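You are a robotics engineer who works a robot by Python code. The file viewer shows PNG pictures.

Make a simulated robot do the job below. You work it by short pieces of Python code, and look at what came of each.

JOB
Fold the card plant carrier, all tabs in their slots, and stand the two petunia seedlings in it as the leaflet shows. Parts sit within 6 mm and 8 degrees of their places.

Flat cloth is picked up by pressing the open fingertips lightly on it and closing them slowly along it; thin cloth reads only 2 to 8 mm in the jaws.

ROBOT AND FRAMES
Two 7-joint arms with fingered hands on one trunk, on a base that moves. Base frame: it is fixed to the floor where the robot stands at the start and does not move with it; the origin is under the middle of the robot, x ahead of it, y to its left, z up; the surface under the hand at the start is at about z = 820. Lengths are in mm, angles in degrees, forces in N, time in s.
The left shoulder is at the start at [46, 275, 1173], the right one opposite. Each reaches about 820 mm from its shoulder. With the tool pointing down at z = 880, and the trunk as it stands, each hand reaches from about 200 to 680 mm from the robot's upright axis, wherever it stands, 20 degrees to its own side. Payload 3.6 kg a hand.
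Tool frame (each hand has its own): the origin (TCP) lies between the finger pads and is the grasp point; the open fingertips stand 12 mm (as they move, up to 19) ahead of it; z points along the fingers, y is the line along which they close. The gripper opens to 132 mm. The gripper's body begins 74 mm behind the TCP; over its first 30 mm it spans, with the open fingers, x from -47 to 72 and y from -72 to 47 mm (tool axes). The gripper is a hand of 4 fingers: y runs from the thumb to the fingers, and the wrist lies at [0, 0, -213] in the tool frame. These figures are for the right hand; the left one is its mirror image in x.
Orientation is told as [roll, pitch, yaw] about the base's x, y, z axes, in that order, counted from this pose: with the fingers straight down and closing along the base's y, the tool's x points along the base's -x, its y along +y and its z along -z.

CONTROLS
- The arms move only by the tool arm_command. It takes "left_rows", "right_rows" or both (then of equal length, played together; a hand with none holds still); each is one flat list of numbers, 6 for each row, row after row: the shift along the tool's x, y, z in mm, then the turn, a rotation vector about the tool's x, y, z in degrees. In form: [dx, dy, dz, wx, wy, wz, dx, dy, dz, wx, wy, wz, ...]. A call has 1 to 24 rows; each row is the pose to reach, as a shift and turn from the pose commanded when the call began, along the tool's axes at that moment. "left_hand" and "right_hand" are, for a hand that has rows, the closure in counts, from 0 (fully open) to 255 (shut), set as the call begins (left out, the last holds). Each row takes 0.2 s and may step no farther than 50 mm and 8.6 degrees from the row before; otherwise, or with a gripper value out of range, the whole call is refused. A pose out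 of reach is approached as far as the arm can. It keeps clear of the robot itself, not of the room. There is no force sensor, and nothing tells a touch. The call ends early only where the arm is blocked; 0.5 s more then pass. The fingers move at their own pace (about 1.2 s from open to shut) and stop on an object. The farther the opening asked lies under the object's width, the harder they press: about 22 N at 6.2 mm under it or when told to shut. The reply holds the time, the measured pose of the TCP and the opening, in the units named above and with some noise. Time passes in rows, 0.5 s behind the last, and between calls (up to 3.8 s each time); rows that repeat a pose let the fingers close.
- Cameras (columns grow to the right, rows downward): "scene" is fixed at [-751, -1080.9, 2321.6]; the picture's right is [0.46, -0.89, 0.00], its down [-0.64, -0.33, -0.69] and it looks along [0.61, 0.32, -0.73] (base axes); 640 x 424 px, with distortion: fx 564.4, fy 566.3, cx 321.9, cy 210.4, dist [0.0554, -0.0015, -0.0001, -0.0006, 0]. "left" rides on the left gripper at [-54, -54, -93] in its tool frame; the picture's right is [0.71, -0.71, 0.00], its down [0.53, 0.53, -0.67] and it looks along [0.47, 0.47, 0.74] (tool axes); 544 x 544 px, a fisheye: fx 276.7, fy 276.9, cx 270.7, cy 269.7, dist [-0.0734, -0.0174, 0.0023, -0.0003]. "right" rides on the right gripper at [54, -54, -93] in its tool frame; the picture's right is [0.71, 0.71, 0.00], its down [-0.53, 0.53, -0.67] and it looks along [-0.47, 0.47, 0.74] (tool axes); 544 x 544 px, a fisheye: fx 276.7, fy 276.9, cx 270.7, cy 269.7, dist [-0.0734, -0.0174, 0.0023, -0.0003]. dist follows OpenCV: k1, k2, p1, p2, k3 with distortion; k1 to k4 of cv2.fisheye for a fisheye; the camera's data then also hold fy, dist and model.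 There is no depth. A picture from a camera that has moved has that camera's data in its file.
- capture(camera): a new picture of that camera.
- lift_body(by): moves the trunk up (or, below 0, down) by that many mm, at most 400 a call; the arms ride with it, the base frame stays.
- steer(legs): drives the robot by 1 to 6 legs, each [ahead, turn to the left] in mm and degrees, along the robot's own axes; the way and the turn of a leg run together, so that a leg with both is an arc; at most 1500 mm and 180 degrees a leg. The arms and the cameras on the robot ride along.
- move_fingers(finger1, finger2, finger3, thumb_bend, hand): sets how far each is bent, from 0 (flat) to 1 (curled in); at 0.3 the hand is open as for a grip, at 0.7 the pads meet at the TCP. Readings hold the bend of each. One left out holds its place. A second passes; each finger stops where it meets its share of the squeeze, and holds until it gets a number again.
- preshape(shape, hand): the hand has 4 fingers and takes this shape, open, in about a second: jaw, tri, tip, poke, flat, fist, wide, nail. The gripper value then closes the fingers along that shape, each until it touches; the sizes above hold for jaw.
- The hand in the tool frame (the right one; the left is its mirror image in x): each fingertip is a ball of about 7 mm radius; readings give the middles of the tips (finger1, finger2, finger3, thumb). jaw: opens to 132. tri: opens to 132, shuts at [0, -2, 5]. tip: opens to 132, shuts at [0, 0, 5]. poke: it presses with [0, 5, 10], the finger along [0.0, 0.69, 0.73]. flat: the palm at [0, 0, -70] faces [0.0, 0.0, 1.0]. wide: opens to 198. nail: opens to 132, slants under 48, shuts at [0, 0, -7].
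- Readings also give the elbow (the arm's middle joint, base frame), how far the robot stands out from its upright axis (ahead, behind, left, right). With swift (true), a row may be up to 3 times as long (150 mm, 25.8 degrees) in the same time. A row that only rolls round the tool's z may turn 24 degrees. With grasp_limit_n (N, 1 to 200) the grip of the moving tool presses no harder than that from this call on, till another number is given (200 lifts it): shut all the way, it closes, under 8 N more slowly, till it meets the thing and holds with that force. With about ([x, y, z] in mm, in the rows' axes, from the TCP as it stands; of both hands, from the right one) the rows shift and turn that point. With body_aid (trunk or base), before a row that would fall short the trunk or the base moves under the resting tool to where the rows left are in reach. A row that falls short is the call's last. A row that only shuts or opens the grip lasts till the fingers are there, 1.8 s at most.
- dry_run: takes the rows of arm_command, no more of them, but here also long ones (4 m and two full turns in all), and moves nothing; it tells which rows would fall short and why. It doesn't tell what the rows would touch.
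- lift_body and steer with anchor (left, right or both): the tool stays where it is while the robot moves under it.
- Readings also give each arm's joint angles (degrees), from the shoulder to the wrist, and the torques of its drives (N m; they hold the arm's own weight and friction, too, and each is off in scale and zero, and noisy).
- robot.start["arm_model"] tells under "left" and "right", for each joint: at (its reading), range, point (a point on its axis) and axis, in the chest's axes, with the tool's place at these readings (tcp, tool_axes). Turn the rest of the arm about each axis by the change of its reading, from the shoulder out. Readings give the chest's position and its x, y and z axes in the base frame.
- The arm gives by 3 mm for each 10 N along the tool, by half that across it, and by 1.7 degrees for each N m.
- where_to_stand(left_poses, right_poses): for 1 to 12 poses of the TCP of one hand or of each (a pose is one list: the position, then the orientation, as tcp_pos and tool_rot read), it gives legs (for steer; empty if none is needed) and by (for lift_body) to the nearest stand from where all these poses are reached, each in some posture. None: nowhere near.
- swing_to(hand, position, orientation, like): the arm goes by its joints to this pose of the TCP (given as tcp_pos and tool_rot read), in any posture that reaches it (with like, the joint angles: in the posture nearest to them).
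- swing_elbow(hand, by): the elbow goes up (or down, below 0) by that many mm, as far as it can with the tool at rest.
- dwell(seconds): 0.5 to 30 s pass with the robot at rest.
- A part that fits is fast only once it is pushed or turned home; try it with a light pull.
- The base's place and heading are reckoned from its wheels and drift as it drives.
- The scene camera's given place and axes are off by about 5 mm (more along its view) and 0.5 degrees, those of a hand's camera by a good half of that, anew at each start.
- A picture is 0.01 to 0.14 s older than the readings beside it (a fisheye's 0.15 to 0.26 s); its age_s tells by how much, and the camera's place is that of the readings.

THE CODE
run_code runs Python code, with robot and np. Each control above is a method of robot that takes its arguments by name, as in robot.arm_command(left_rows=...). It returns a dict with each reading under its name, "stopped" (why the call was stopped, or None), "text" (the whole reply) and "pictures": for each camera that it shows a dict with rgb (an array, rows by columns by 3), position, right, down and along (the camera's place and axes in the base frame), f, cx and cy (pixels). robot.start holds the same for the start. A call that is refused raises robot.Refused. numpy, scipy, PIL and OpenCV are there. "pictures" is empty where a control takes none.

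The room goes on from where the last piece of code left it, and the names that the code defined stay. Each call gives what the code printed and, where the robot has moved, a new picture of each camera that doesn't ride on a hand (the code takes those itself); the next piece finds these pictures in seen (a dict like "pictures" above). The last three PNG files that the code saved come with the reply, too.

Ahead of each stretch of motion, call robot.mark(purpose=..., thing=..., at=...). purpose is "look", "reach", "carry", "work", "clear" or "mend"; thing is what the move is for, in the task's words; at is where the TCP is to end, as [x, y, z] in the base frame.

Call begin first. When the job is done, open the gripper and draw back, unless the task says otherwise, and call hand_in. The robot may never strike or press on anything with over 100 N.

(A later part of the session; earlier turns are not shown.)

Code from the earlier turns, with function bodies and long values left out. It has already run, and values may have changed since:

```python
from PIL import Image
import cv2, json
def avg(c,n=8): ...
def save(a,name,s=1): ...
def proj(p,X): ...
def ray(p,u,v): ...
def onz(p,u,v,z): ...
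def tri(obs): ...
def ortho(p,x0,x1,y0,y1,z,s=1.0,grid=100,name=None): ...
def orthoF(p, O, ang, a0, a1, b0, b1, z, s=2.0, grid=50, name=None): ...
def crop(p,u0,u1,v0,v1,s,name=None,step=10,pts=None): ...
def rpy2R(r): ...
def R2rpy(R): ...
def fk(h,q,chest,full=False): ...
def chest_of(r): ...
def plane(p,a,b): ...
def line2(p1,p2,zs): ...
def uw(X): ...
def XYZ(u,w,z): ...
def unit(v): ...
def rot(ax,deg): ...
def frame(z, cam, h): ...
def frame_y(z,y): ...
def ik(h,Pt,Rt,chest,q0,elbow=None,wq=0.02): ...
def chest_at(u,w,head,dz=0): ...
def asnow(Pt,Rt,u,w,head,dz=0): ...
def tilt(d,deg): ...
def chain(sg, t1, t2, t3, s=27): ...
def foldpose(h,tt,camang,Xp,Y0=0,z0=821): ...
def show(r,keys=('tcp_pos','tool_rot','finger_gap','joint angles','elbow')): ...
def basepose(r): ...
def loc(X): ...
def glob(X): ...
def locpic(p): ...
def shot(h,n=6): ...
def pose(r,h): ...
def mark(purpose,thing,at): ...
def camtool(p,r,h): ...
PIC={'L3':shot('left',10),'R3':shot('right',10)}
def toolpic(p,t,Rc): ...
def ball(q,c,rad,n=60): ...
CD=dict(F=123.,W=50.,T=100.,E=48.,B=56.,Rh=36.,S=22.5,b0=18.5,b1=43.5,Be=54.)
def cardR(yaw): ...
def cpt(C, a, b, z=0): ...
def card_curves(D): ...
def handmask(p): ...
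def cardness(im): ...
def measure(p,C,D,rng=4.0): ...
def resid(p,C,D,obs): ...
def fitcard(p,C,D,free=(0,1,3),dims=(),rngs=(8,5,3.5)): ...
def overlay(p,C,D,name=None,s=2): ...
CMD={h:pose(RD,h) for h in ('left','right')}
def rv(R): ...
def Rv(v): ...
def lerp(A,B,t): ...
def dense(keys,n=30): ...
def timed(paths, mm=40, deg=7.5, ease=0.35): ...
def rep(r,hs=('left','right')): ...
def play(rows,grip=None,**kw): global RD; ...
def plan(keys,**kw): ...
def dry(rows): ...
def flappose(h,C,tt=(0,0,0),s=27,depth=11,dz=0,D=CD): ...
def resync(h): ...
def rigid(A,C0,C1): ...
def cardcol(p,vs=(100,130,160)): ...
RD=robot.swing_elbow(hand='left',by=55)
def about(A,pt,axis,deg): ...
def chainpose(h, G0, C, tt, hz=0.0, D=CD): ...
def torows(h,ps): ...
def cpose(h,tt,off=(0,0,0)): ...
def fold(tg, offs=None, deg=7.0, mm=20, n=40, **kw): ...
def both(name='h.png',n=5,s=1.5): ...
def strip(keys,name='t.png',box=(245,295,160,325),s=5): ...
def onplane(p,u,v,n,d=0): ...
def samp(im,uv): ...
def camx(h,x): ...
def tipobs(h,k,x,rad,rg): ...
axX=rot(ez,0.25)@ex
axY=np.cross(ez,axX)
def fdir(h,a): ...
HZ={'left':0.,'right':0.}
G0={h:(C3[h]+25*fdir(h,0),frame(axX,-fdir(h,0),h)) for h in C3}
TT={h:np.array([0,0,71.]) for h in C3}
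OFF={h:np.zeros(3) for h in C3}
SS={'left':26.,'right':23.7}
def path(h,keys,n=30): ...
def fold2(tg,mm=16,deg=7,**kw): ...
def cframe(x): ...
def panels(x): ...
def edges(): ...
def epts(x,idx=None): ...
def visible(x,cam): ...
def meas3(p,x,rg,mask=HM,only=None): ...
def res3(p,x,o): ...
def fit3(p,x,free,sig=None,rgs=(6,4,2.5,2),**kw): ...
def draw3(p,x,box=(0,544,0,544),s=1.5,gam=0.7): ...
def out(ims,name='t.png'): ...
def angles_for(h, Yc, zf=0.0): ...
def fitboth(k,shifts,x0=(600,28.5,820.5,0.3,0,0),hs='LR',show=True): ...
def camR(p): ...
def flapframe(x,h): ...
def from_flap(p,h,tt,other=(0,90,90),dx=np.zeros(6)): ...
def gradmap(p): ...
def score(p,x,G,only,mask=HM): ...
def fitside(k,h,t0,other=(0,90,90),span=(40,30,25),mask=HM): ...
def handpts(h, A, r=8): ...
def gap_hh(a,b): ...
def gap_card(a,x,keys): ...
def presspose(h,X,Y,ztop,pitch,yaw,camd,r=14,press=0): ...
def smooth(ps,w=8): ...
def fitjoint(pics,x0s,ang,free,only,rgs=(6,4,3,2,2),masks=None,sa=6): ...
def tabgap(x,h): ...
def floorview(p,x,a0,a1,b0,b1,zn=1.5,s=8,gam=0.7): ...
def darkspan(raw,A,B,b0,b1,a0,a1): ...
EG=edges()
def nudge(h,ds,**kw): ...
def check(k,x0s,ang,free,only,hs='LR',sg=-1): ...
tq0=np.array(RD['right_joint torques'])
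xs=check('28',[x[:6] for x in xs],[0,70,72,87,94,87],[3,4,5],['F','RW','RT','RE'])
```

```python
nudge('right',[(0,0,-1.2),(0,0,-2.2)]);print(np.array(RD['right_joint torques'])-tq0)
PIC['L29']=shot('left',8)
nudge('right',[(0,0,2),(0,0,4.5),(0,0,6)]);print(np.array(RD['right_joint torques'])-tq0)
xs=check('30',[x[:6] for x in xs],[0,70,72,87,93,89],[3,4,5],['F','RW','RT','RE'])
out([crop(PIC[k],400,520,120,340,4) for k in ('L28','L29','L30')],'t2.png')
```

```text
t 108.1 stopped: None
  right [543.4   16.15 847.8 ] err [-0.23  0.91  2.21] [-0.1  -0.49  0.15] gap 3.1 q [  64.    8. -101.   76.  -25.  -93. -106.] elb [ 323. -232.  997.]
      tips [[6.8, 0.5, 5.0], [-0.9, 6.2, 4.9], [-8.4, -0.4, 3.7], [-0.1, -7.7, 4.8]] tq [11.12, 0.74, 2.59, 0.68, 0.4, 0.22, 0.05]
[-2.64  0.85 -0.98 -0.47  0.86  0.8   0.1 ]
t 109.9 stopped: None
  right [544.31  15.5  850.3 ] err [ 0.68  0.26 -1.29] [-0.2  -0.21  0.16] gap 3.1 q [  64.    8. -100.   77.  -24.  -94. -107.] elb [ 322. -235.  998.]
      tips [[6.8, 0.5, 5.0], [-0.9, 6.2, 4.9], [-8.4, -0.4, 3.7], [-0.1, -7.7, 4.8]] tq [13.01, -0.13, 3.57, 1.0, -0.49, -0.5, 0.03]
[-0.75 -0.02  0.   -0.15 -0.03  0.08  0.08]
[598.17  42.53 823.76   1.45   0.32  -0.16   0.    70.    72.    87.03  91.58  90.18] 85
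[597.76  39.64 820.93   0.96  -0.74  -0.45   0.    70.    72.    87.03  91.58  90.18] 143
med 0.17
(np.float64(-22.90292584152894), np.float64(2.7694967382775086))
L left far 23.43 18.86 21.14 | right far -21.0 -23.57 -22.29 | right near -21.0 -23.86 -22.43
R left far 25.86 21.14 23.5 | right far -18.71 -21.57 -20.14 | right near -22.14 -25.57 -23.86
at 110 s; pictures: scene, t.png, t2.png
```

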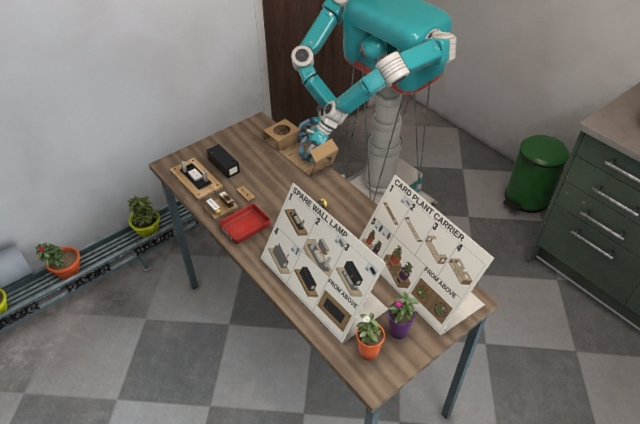

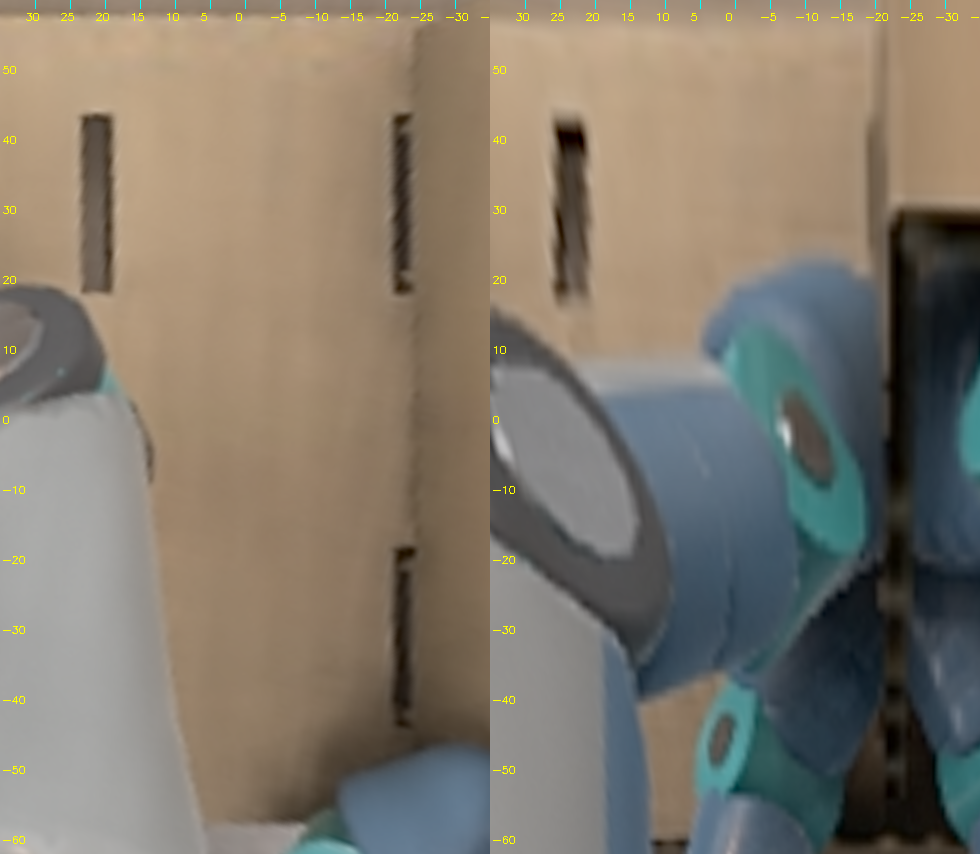

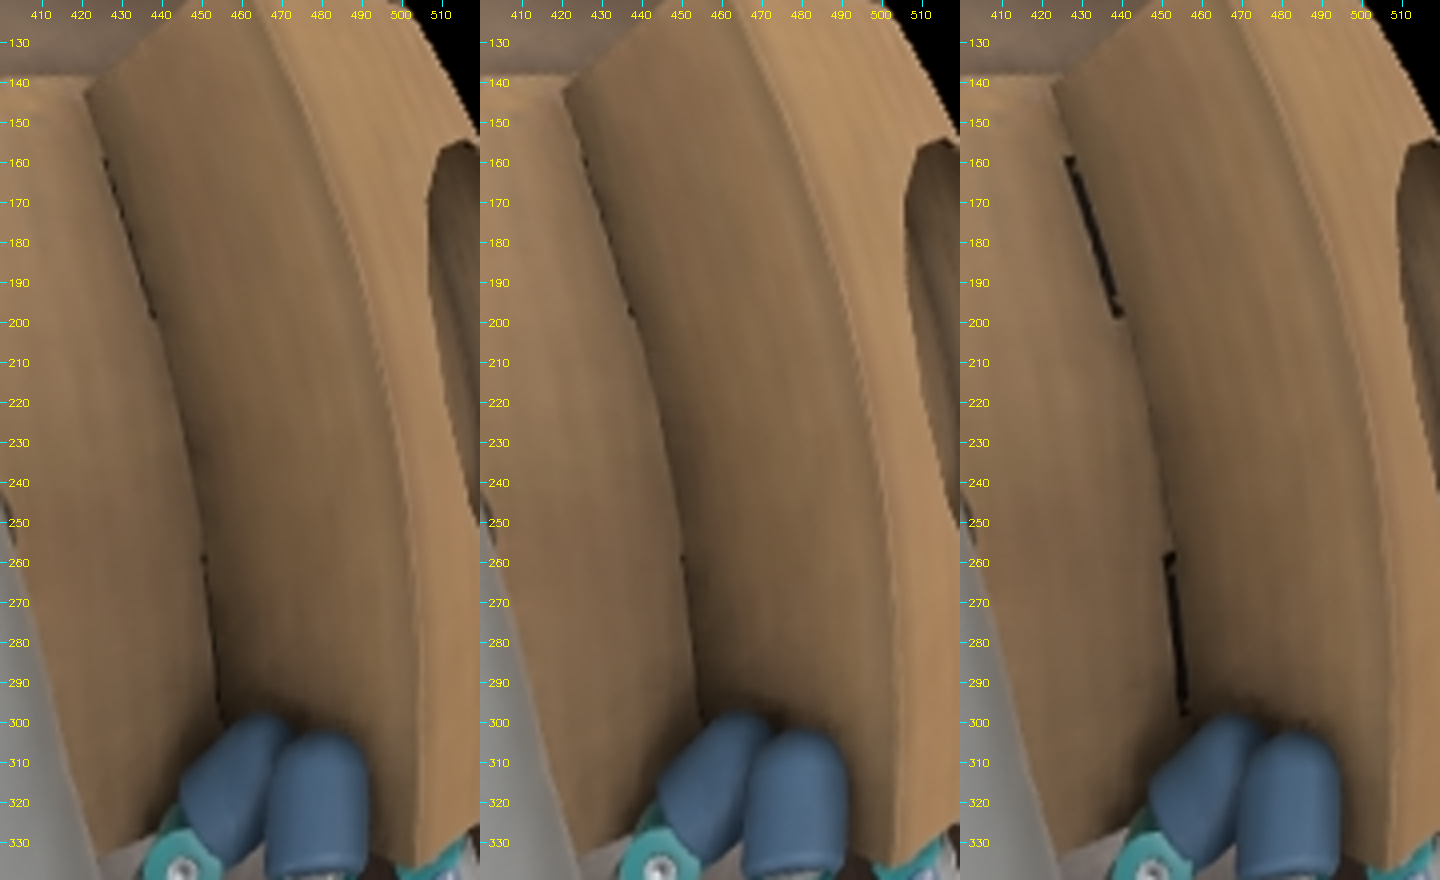

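```python
import inspect
print(CD,G0,SS,HZ,TT,OFF,CMD,xs,axX,axY)
l,r_=both('h.png',6,1.7)
save(avg('scene',4)['rgb'],'s.png',2)
```

```text
{'F': 121.3, 'W': 50.0, 'T': 100.0, 'E': 48.1, 'B': 57.7, 'Rh': 36.0, 'S': 22.2, 'b0': 18.5, 'b1': 43.5, 'Be': 54.0} {'left': (array([514.36, 327.38, 821.58]), array([[-0.  , -0.  ,  1.  ],
       [ 0.71,  0.71,  0.  ],
       [-0.71,  0.71,  0.  ]])), 'right': (array([ 516.82, -267.56,  823.59]), array([[-0.  ,  0.  ,  1.  ],
       [ 0.71, -0.71,  0.  ],
       [ 0.71,  0.71,  0.  ]]))} {'left': 26.0, 'right': 23.7} {'left': 0.0, 'right': 0.0} {'left': array([ 0., 68., 71.]), 'right': array([90., 90., 90.])} {'left': array([28. ,  0. ,  0.5]), 'right': array([28. ,  9.1,  1.7])} {'left': (array([601.62, 126.02, 836.03]), array([[-0.69, -0.4 ,  0.6 ],
       [-0.58,  0.81, -0.13],
       [-0.44, -0.44, -0.79]])), 'right': (array([543.63,  15.24, 851.59]), array([[ 0.  ,  0.  ,  1.  ],
       [-0.71, -0.71,  0.  ],
       [ 0.71, -0.71,  0.  ]]))} [array([598.17,  42.53, 823.76,   1.45,   0.32,  -0.16,   0.  ,  70.  ,  72.  ,  87.03,  91.58,  90.18]), array([597.76,  39.64, 820.93,   0.96,  -0.74,  -0.45,   0.  ,  70.  ,  72.  ,  87.03,  91.58,  90.18])] [1. 0. 0.] [-0.  1.  0.]
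at 110 s; pictures: h.png, s.png
```

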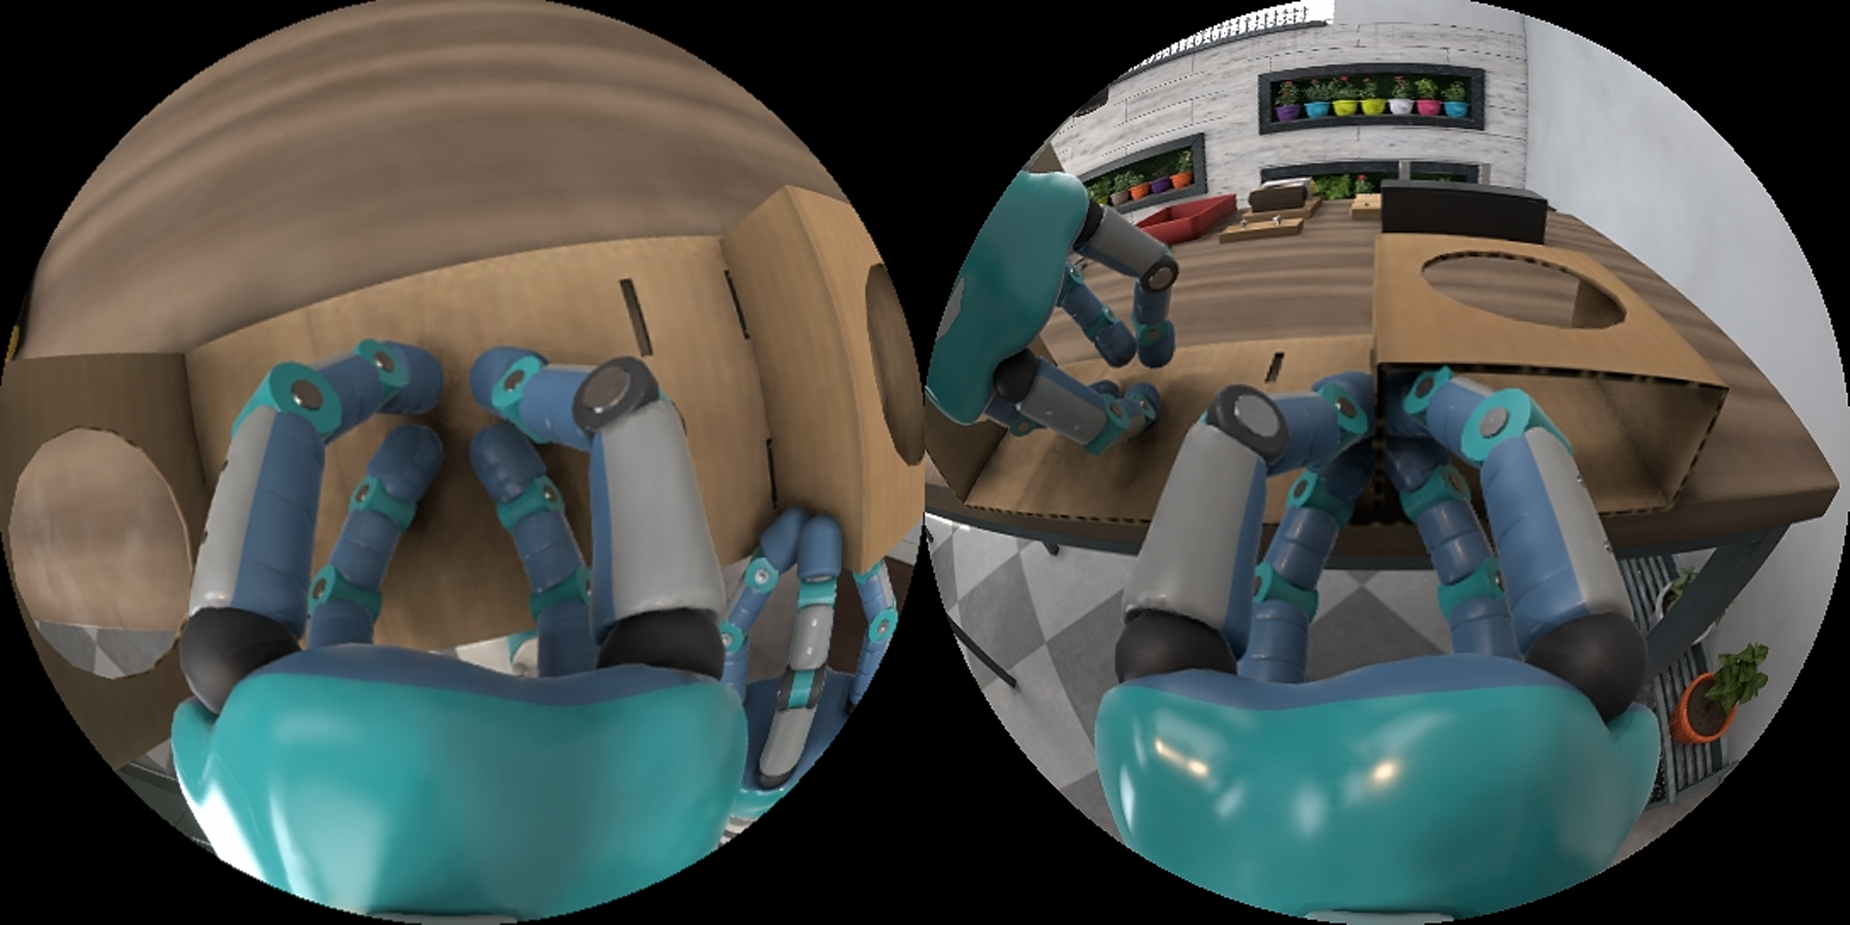

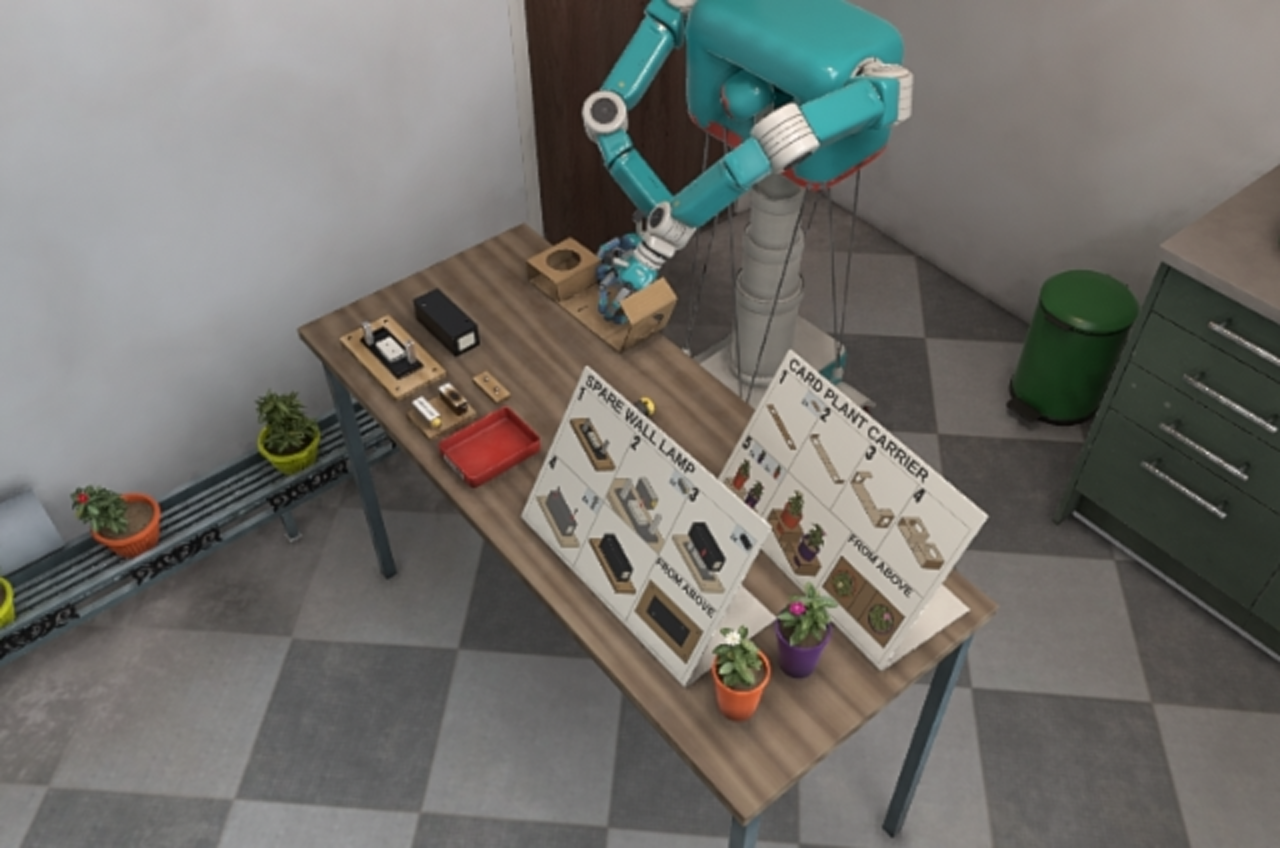

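```python
mark('work','right tabs into their slots',CMD['right'][0]+[0,0,-5])
r=nudge('right',[(0,0,-3),(0,0,-6),(0,0,-8.5),(0,0,-9.5),(0,0,-9.5),(0,0,-9.5)])
xs=check('31',[x[:6] for x in xs],xs[0][6:],[9,10,11],['F','RW','RT','RE'])
l,r_=both('h.png',4,1.7)
```

```text
t 111.6 stopped: None
  right [543.34  16.91 846.6 ] err [-0.29  1.67  4.51] [ 0.09 -1.06  0.01] gap 3.1 q [  64.    8. -101.   75.  -25.  -93. -106.] elb [ 323. -231.  992.]
      tips [[6.8, 0.5, 5.0], [-0.9, 6.2, 4.9], [-8.4, -0.4, 3.7], [-0.1, -7.7, 4.8]] tq [6.17, 0.49, 0.73, 0.55, 1.77, 2.26, 0.06]
Traceback (most recent call last):
  File "code70", line 4, in <module>
    xs=check('31',[x[:6] for x in xs],xs[0][6:],[9,10,11],['F','RW','RT','RE'])
  File "code63", line 8, in check
    xs=fitjoint([PIC[h+k] for h in hs],x0s,ang,free,only,rgs=(4,3,2,2));print(tabgap(xs[0],only[1][0]))
  File "code61", line 3, in fitjoint
    n=len(pics);ang=np.array(ang,float);y0=np.r_[np.ravel(x0s),ang[free]];y=y0.copy();sig=np.r_[np.tile([5,5,3,1.5,1,1],n),[sa]*len(free)]
                                                               ~~~^^^^^^
IndexError: index 9 is out of bounds for axis 0 with size 6
at 112 s; pictures: scene
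```

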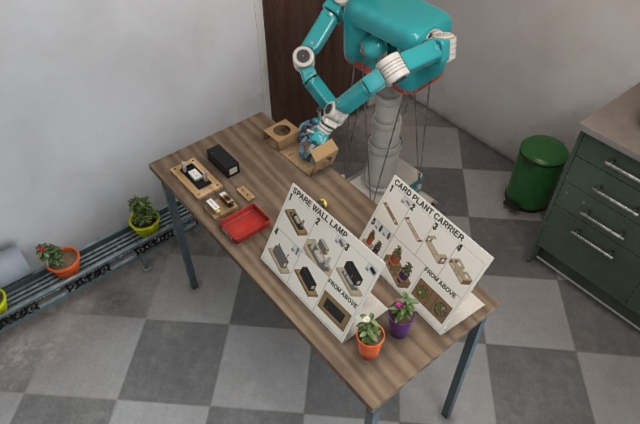

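```python
xs=check('31',[x[:6] for x in xs],xs[0][6:],[3,4,5],['F','RW','RT','RE'])
l,r_=both('h.png',4,1.7)
```

```text
[598.5   40.95 824.32   1.47   0.21  -0.11   0.    70.    72.    88.55  91.72  89.91] 73
[597.33  40.83 822.24   1.93  -0.19   0.87   0.    70.    72.    88.55  91.72  89.91] 140
med 0.16
(np.float64(-22.72452050629984), np.float64(-0.0923929751839816))
L left far 24.0 19.43 21.71 | right far -20.0 -24.57 -22.29 | right near -20.29 -27.14 -23.71
R left far 24.57 19.86 22.21 | right far -19.86 -22.0 -20.93 | right near -16.14 -21.14 -18.64
at 112 s; pictures: t.png, h.png
```

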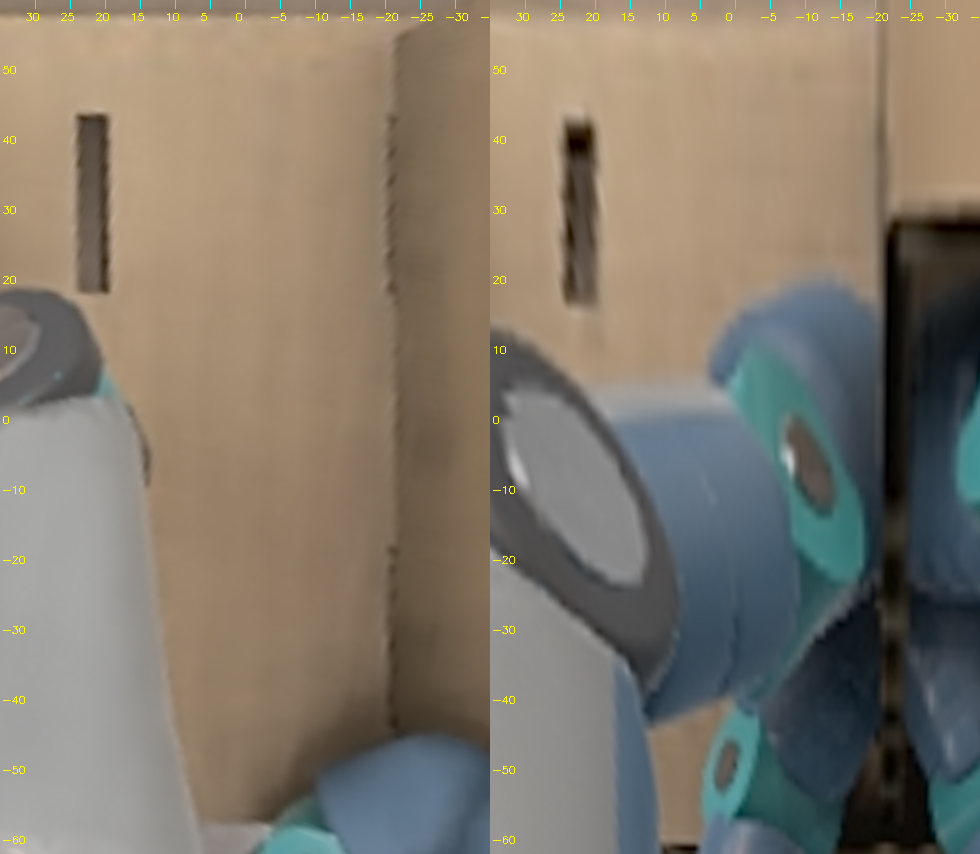

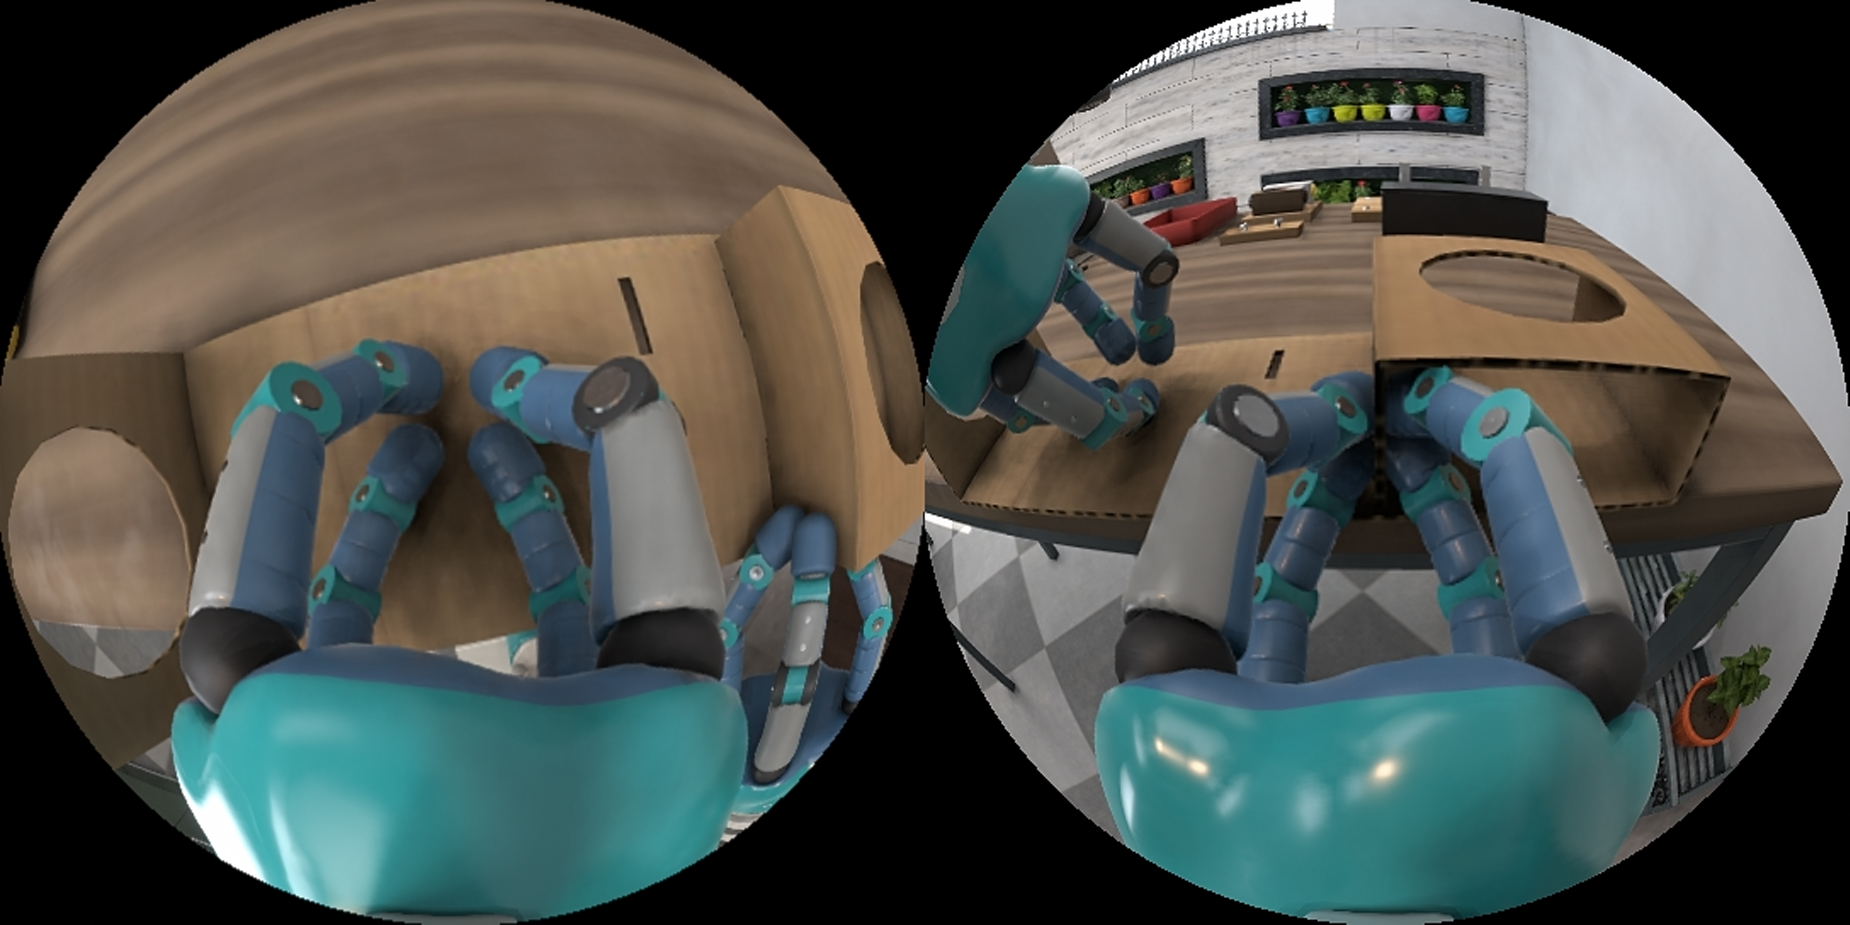

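```python
mark('clear','right end flap',CMD['right'][0]+[-2,0,6])
r=nudge('right',[(0,0,4),(0,0,6.3)])
r=nudge('right',[(0,0,0),(-1,0,0),(-2,0,0)],grip={'right':218})
xs=check('32',[x[:6] for x in xs],xs[0][6:],[3,4,5],['F','RW','RT','RE'])
l,r_=both('h.png',4,1.7)
```

```text
t 112.5 stopped: None
  right [543.34  16.91 847.  ] err [-0.29  1.67 -1.39] [-0.1  -0.28  0.13] gap 3.1 q [  64.    8. -101.   76.  -25.  -93. -107.] elb [ 320. -233.  994.]
      tips [[6.8, 0.5, 5.0], [-0.9, 6.2, 4.9], [-8.4, -0.4, 3.7], [-0.1, -7.7, 4.8]] tq [12.73, -0.11, 3.29, 1.8, -0.19, -0.09, 0.03]
t 114.4 stopped: None
  right [540.35  16.8  849.  ] err [-1.28  1.56  0.61] [ 0.1  -0.21  0.26] gap 20.5 q [  64.    8. -101.   78.  -25.  -94. -107.] elb [ 323. -236.  996.]
      tips [[16.5, 0.6, 4.6], [-0.2, 18.8, 5.9], [-18.9, 0.2, 4.9], [-0.4, -15.6, 5.2]] tq [10.54, 1.28, 2.26, 0.09, 0.62, 0.9, -0.06]
[598.94  38.97 824.27   1.15  -0.79   0.02   0.    70.    72.    82.05  93.08  79.01] 57
[595.82  40.27 820.75   0.77  -0.83  -0.05   0.    70.    72.    82.05  93.08  79.01] 136
med 0.17
(np.float64(-15.43216946481338), np.float64(10.24268151545681))
L left far 25.86 21.29 23.57 | right far -18.0 -21.29 -19.64 | right near -16.57 -21.57 -19.07
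R left far 25.71 21.71 23.71 | right far -30.71 -31.86 -31.29 | right near -18.86 -28.29 -23.57
at 114 s; pictures: scene, t.png, h.png
```

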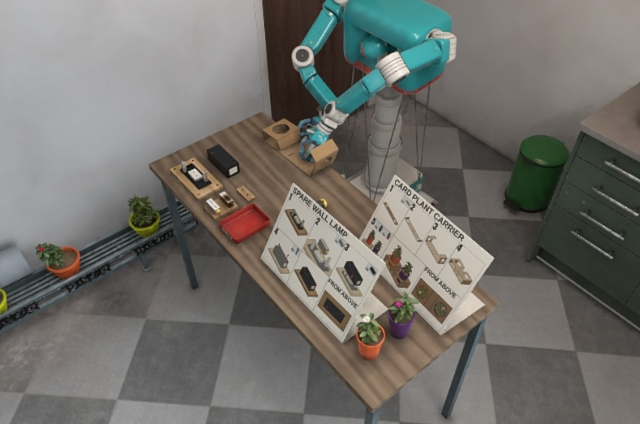

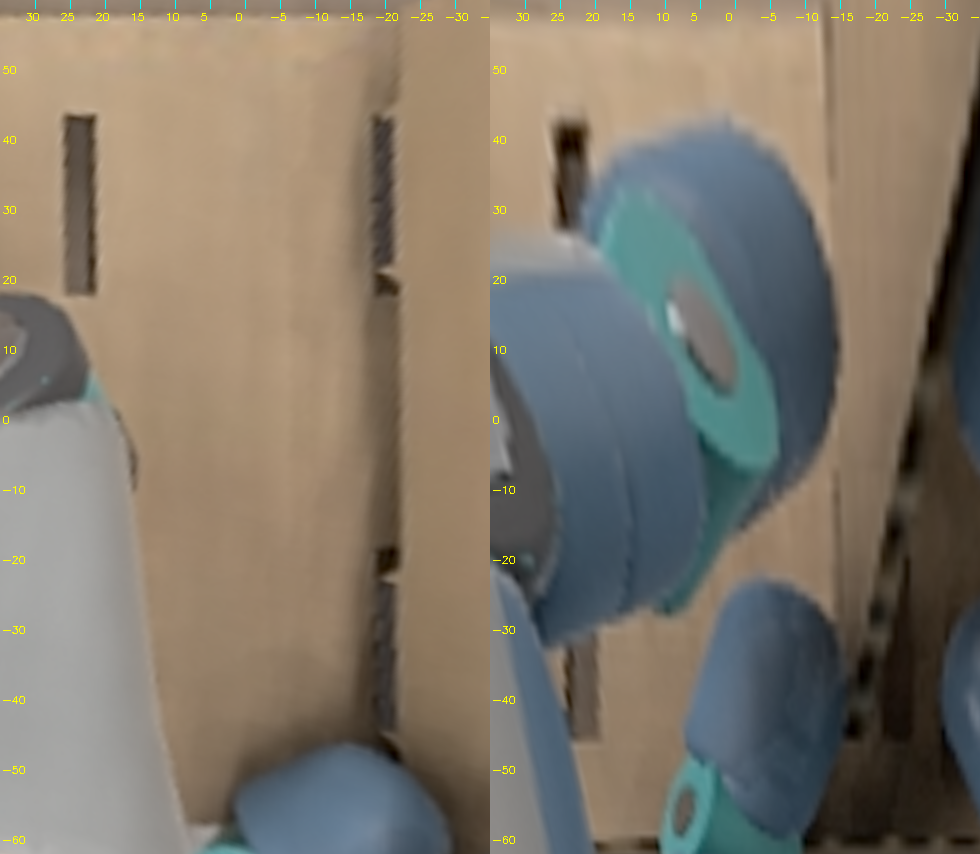

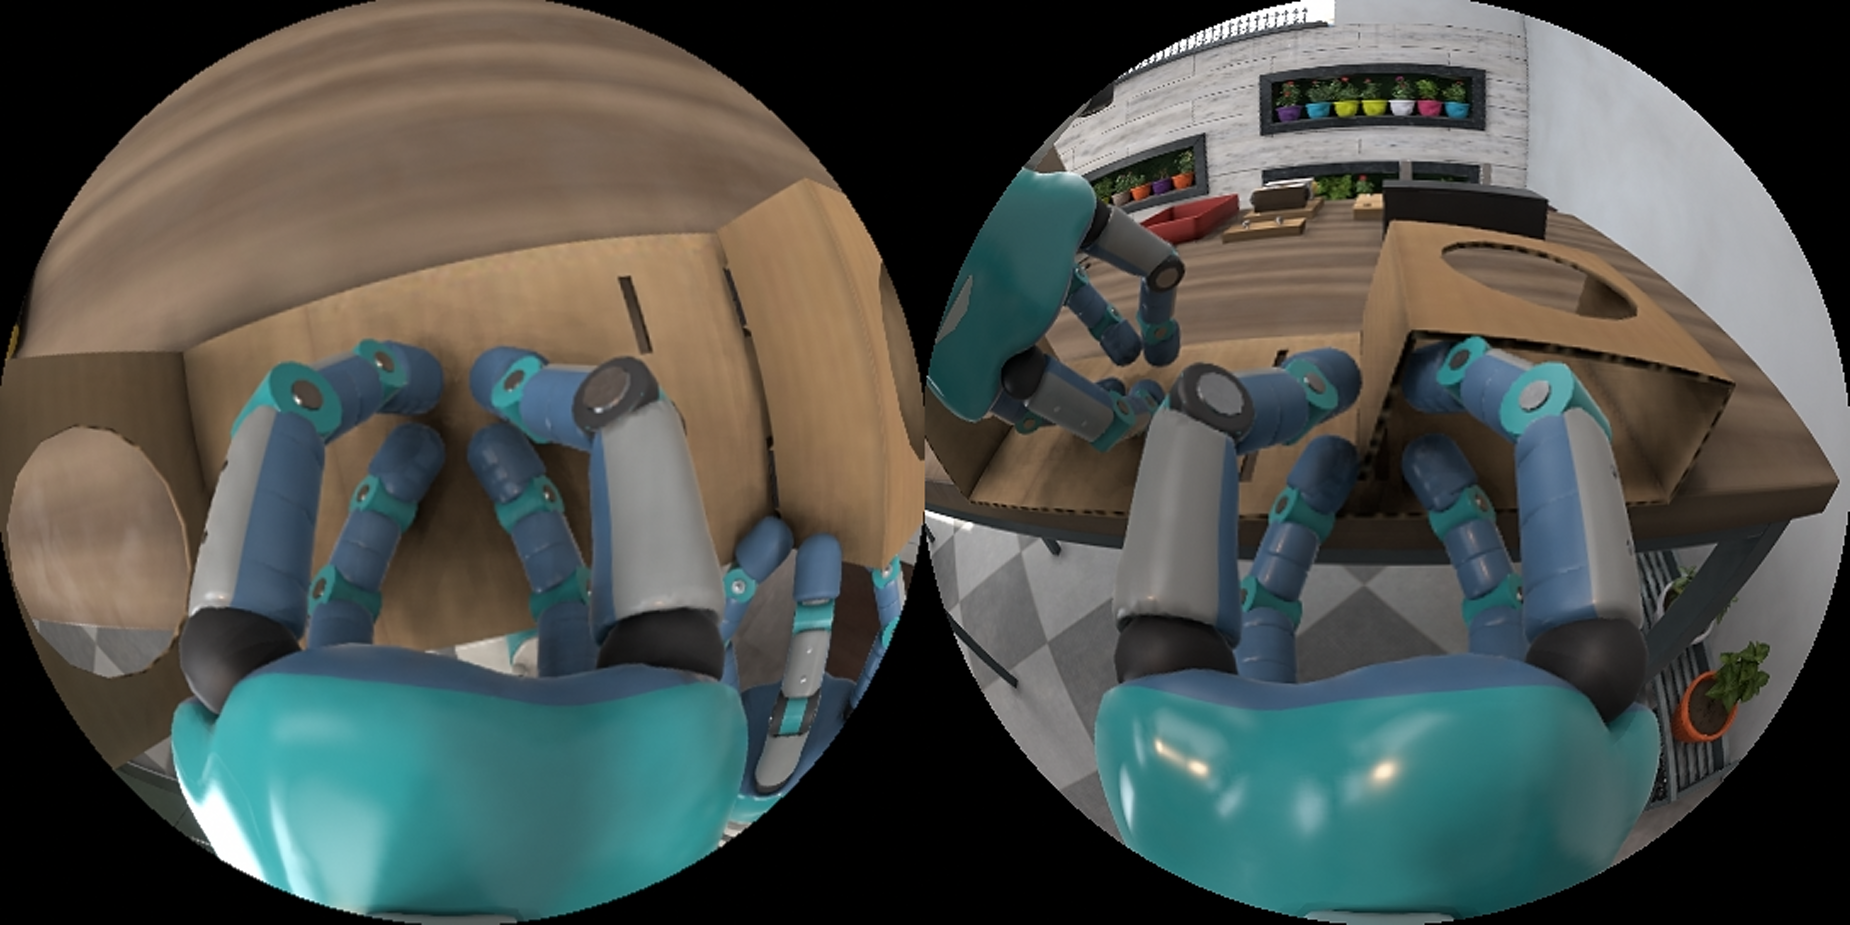

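```python
pl=shot('left',16);pr=shot('right',16)
g=lambda p,gm=0.6:dict(p,rgb=255*(np.clip(p['rgb'],0,255)/255)**gm)
a=crop(g(pl),400,490,130,330,5);b=crop(g(pr),230,400,150,350,5)
out([a,b])
x=xs[1];Pt,Rt=pose(RD,'right')
print('gap top',gap_card(handpts('right',(Pt,Rt),17.5),x,['RT']),'flap',gap_card(handpts('right',(Pt,Rt),17.5),x,['RE']))
ims=[]
for k in ['L3','R3','R4','L4']:
    ims.append(np.clip(PIC[k]['rgb'],0,255).astype(np.uint8))
out(ims,'u.png')
```

```text
gap top 2.4244112950752026 flap -3.722816203897434
at 114 s; pictures: t.png
```

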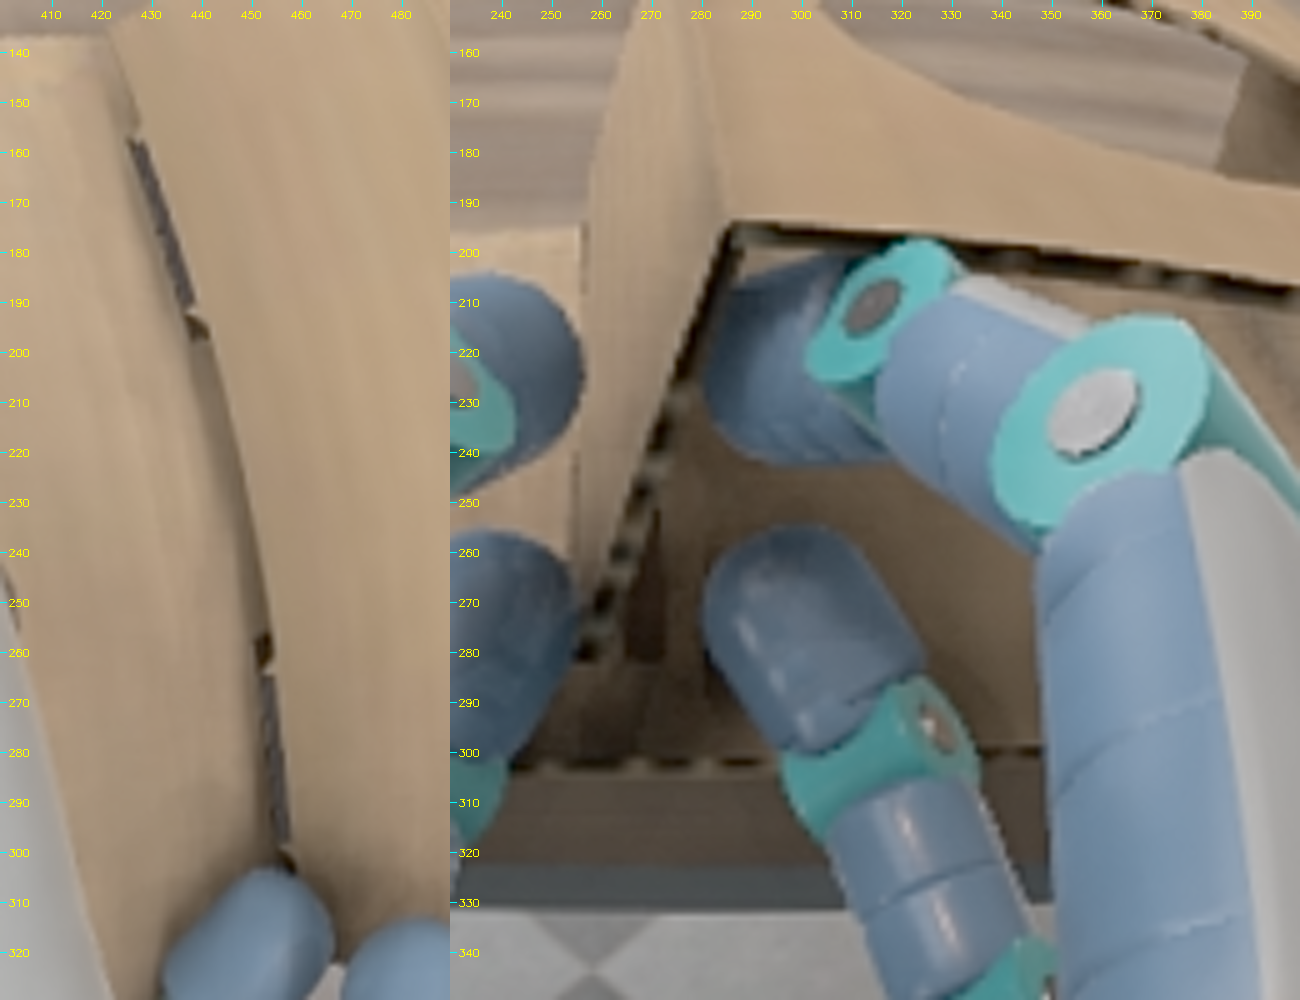

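```python
ks=list(PIC.keys())
ims=[]
for k in ks[:48]:
    a=cv2.resize(np.clip(PIC[k]['rgb'],0,255).astype(np.uint8),(230,230),interpolation=cv2.INTER_AREA).copy();cv2.putText(a,k,(2,14),0,0.5,(255,255,0),1);ims.append(a)
while len(ims)%8: ims.append(np.zeros_like(ims[0]))
Image.fromarray(np.vstack([np.hstack(ims[i:i+8]) for i in range(0,len(ims),8)])).save('t.png')
```

```text
at 114 s; pictures: t.png
```

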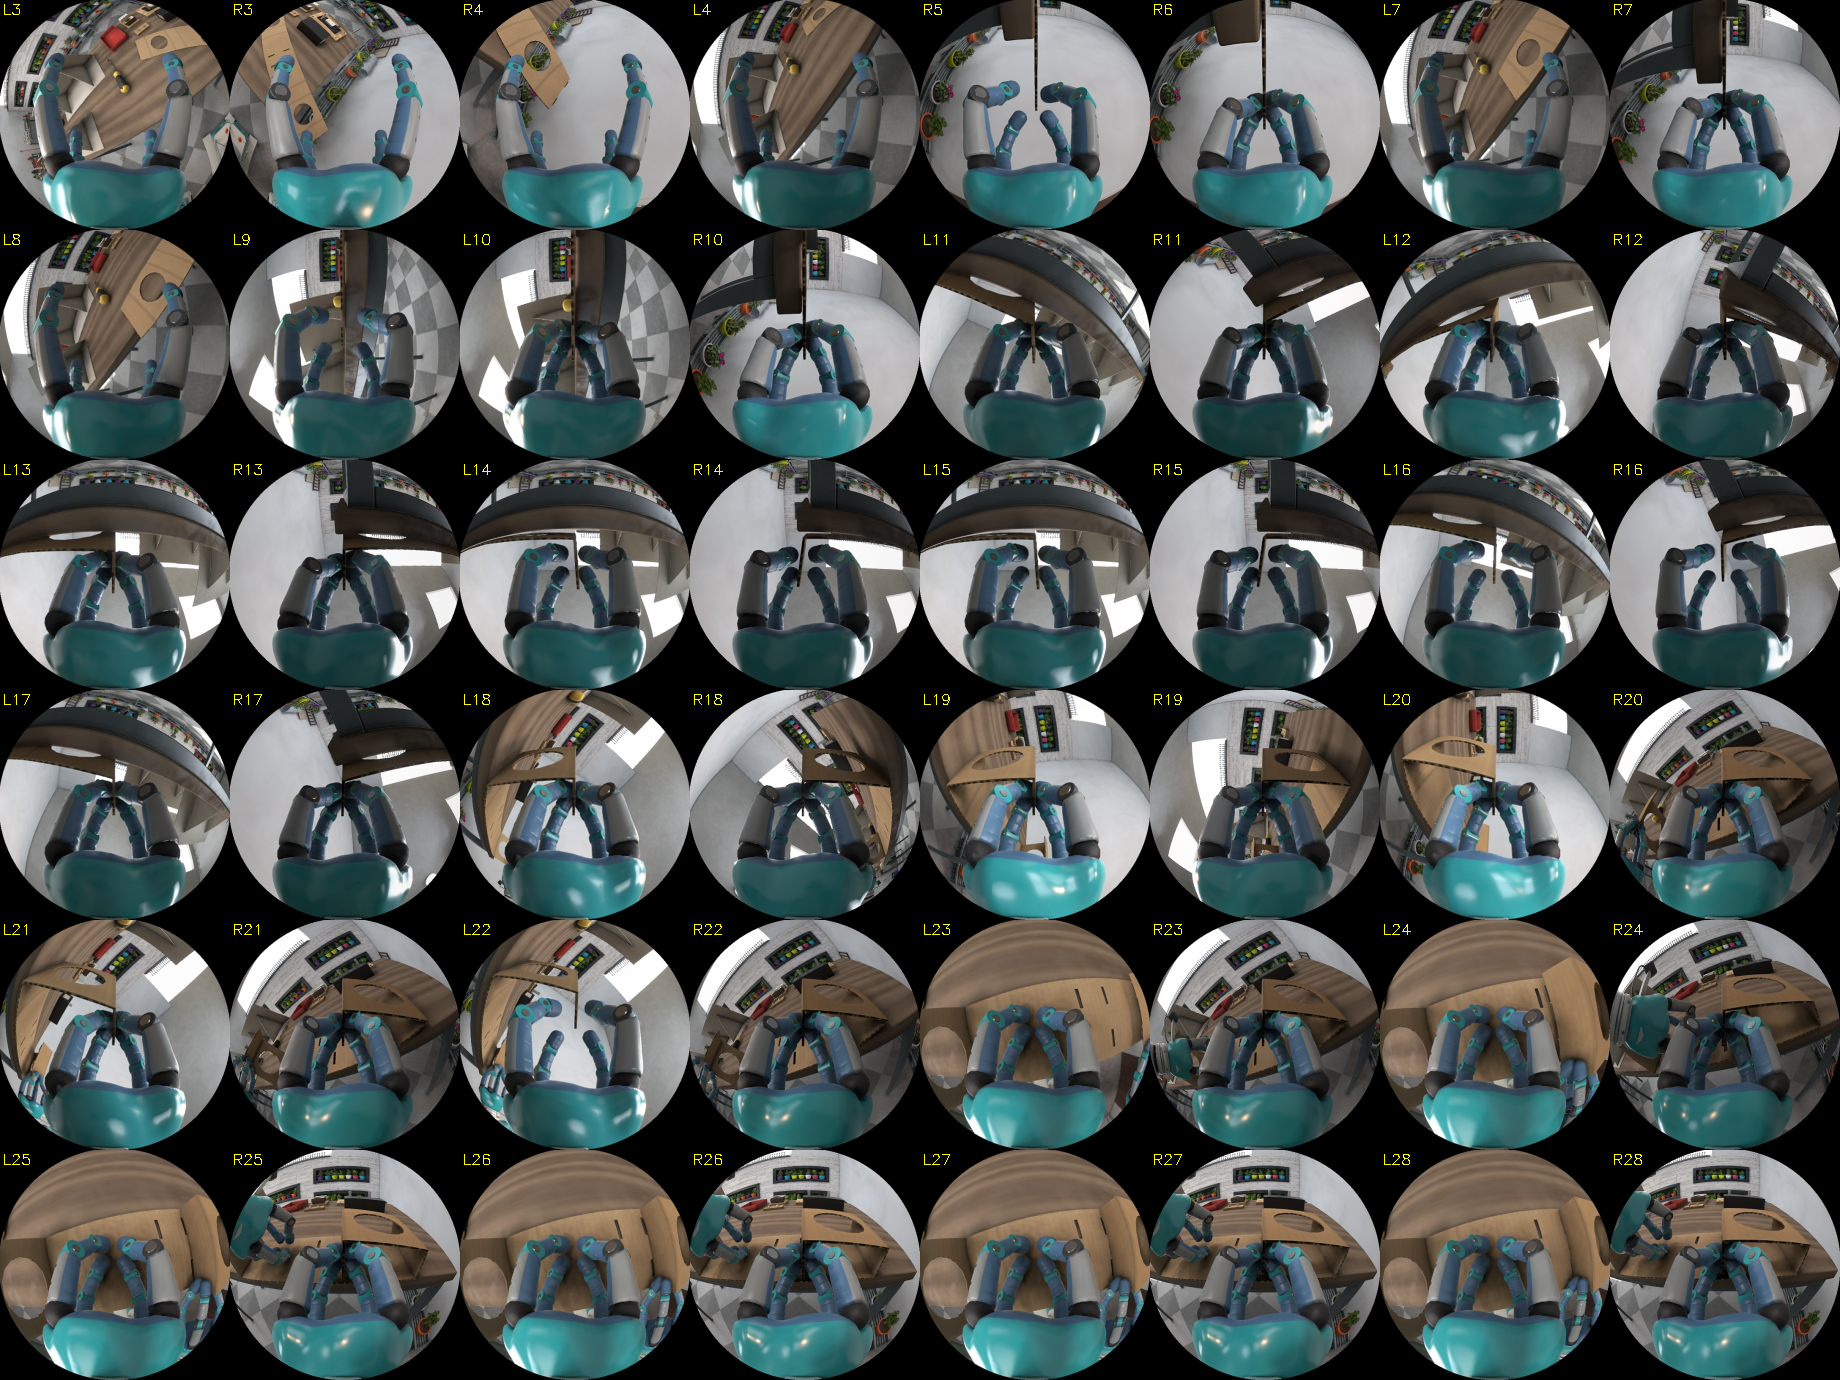

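```python
a=crop(g(PIC['R4'],0.8),170,270,160,270,7)
b=crop(g(PIC['L24'],0.7),320,420,150,260,7)
c=crop(g(PIC['L25'],0.7),390,490,130,240,7)
Image.fromarray(np.hstack([a,b,c])[:, :2000]).resize((1800,693)).save('t.png')
```

```text
at 114 s; pictures: t.png
```

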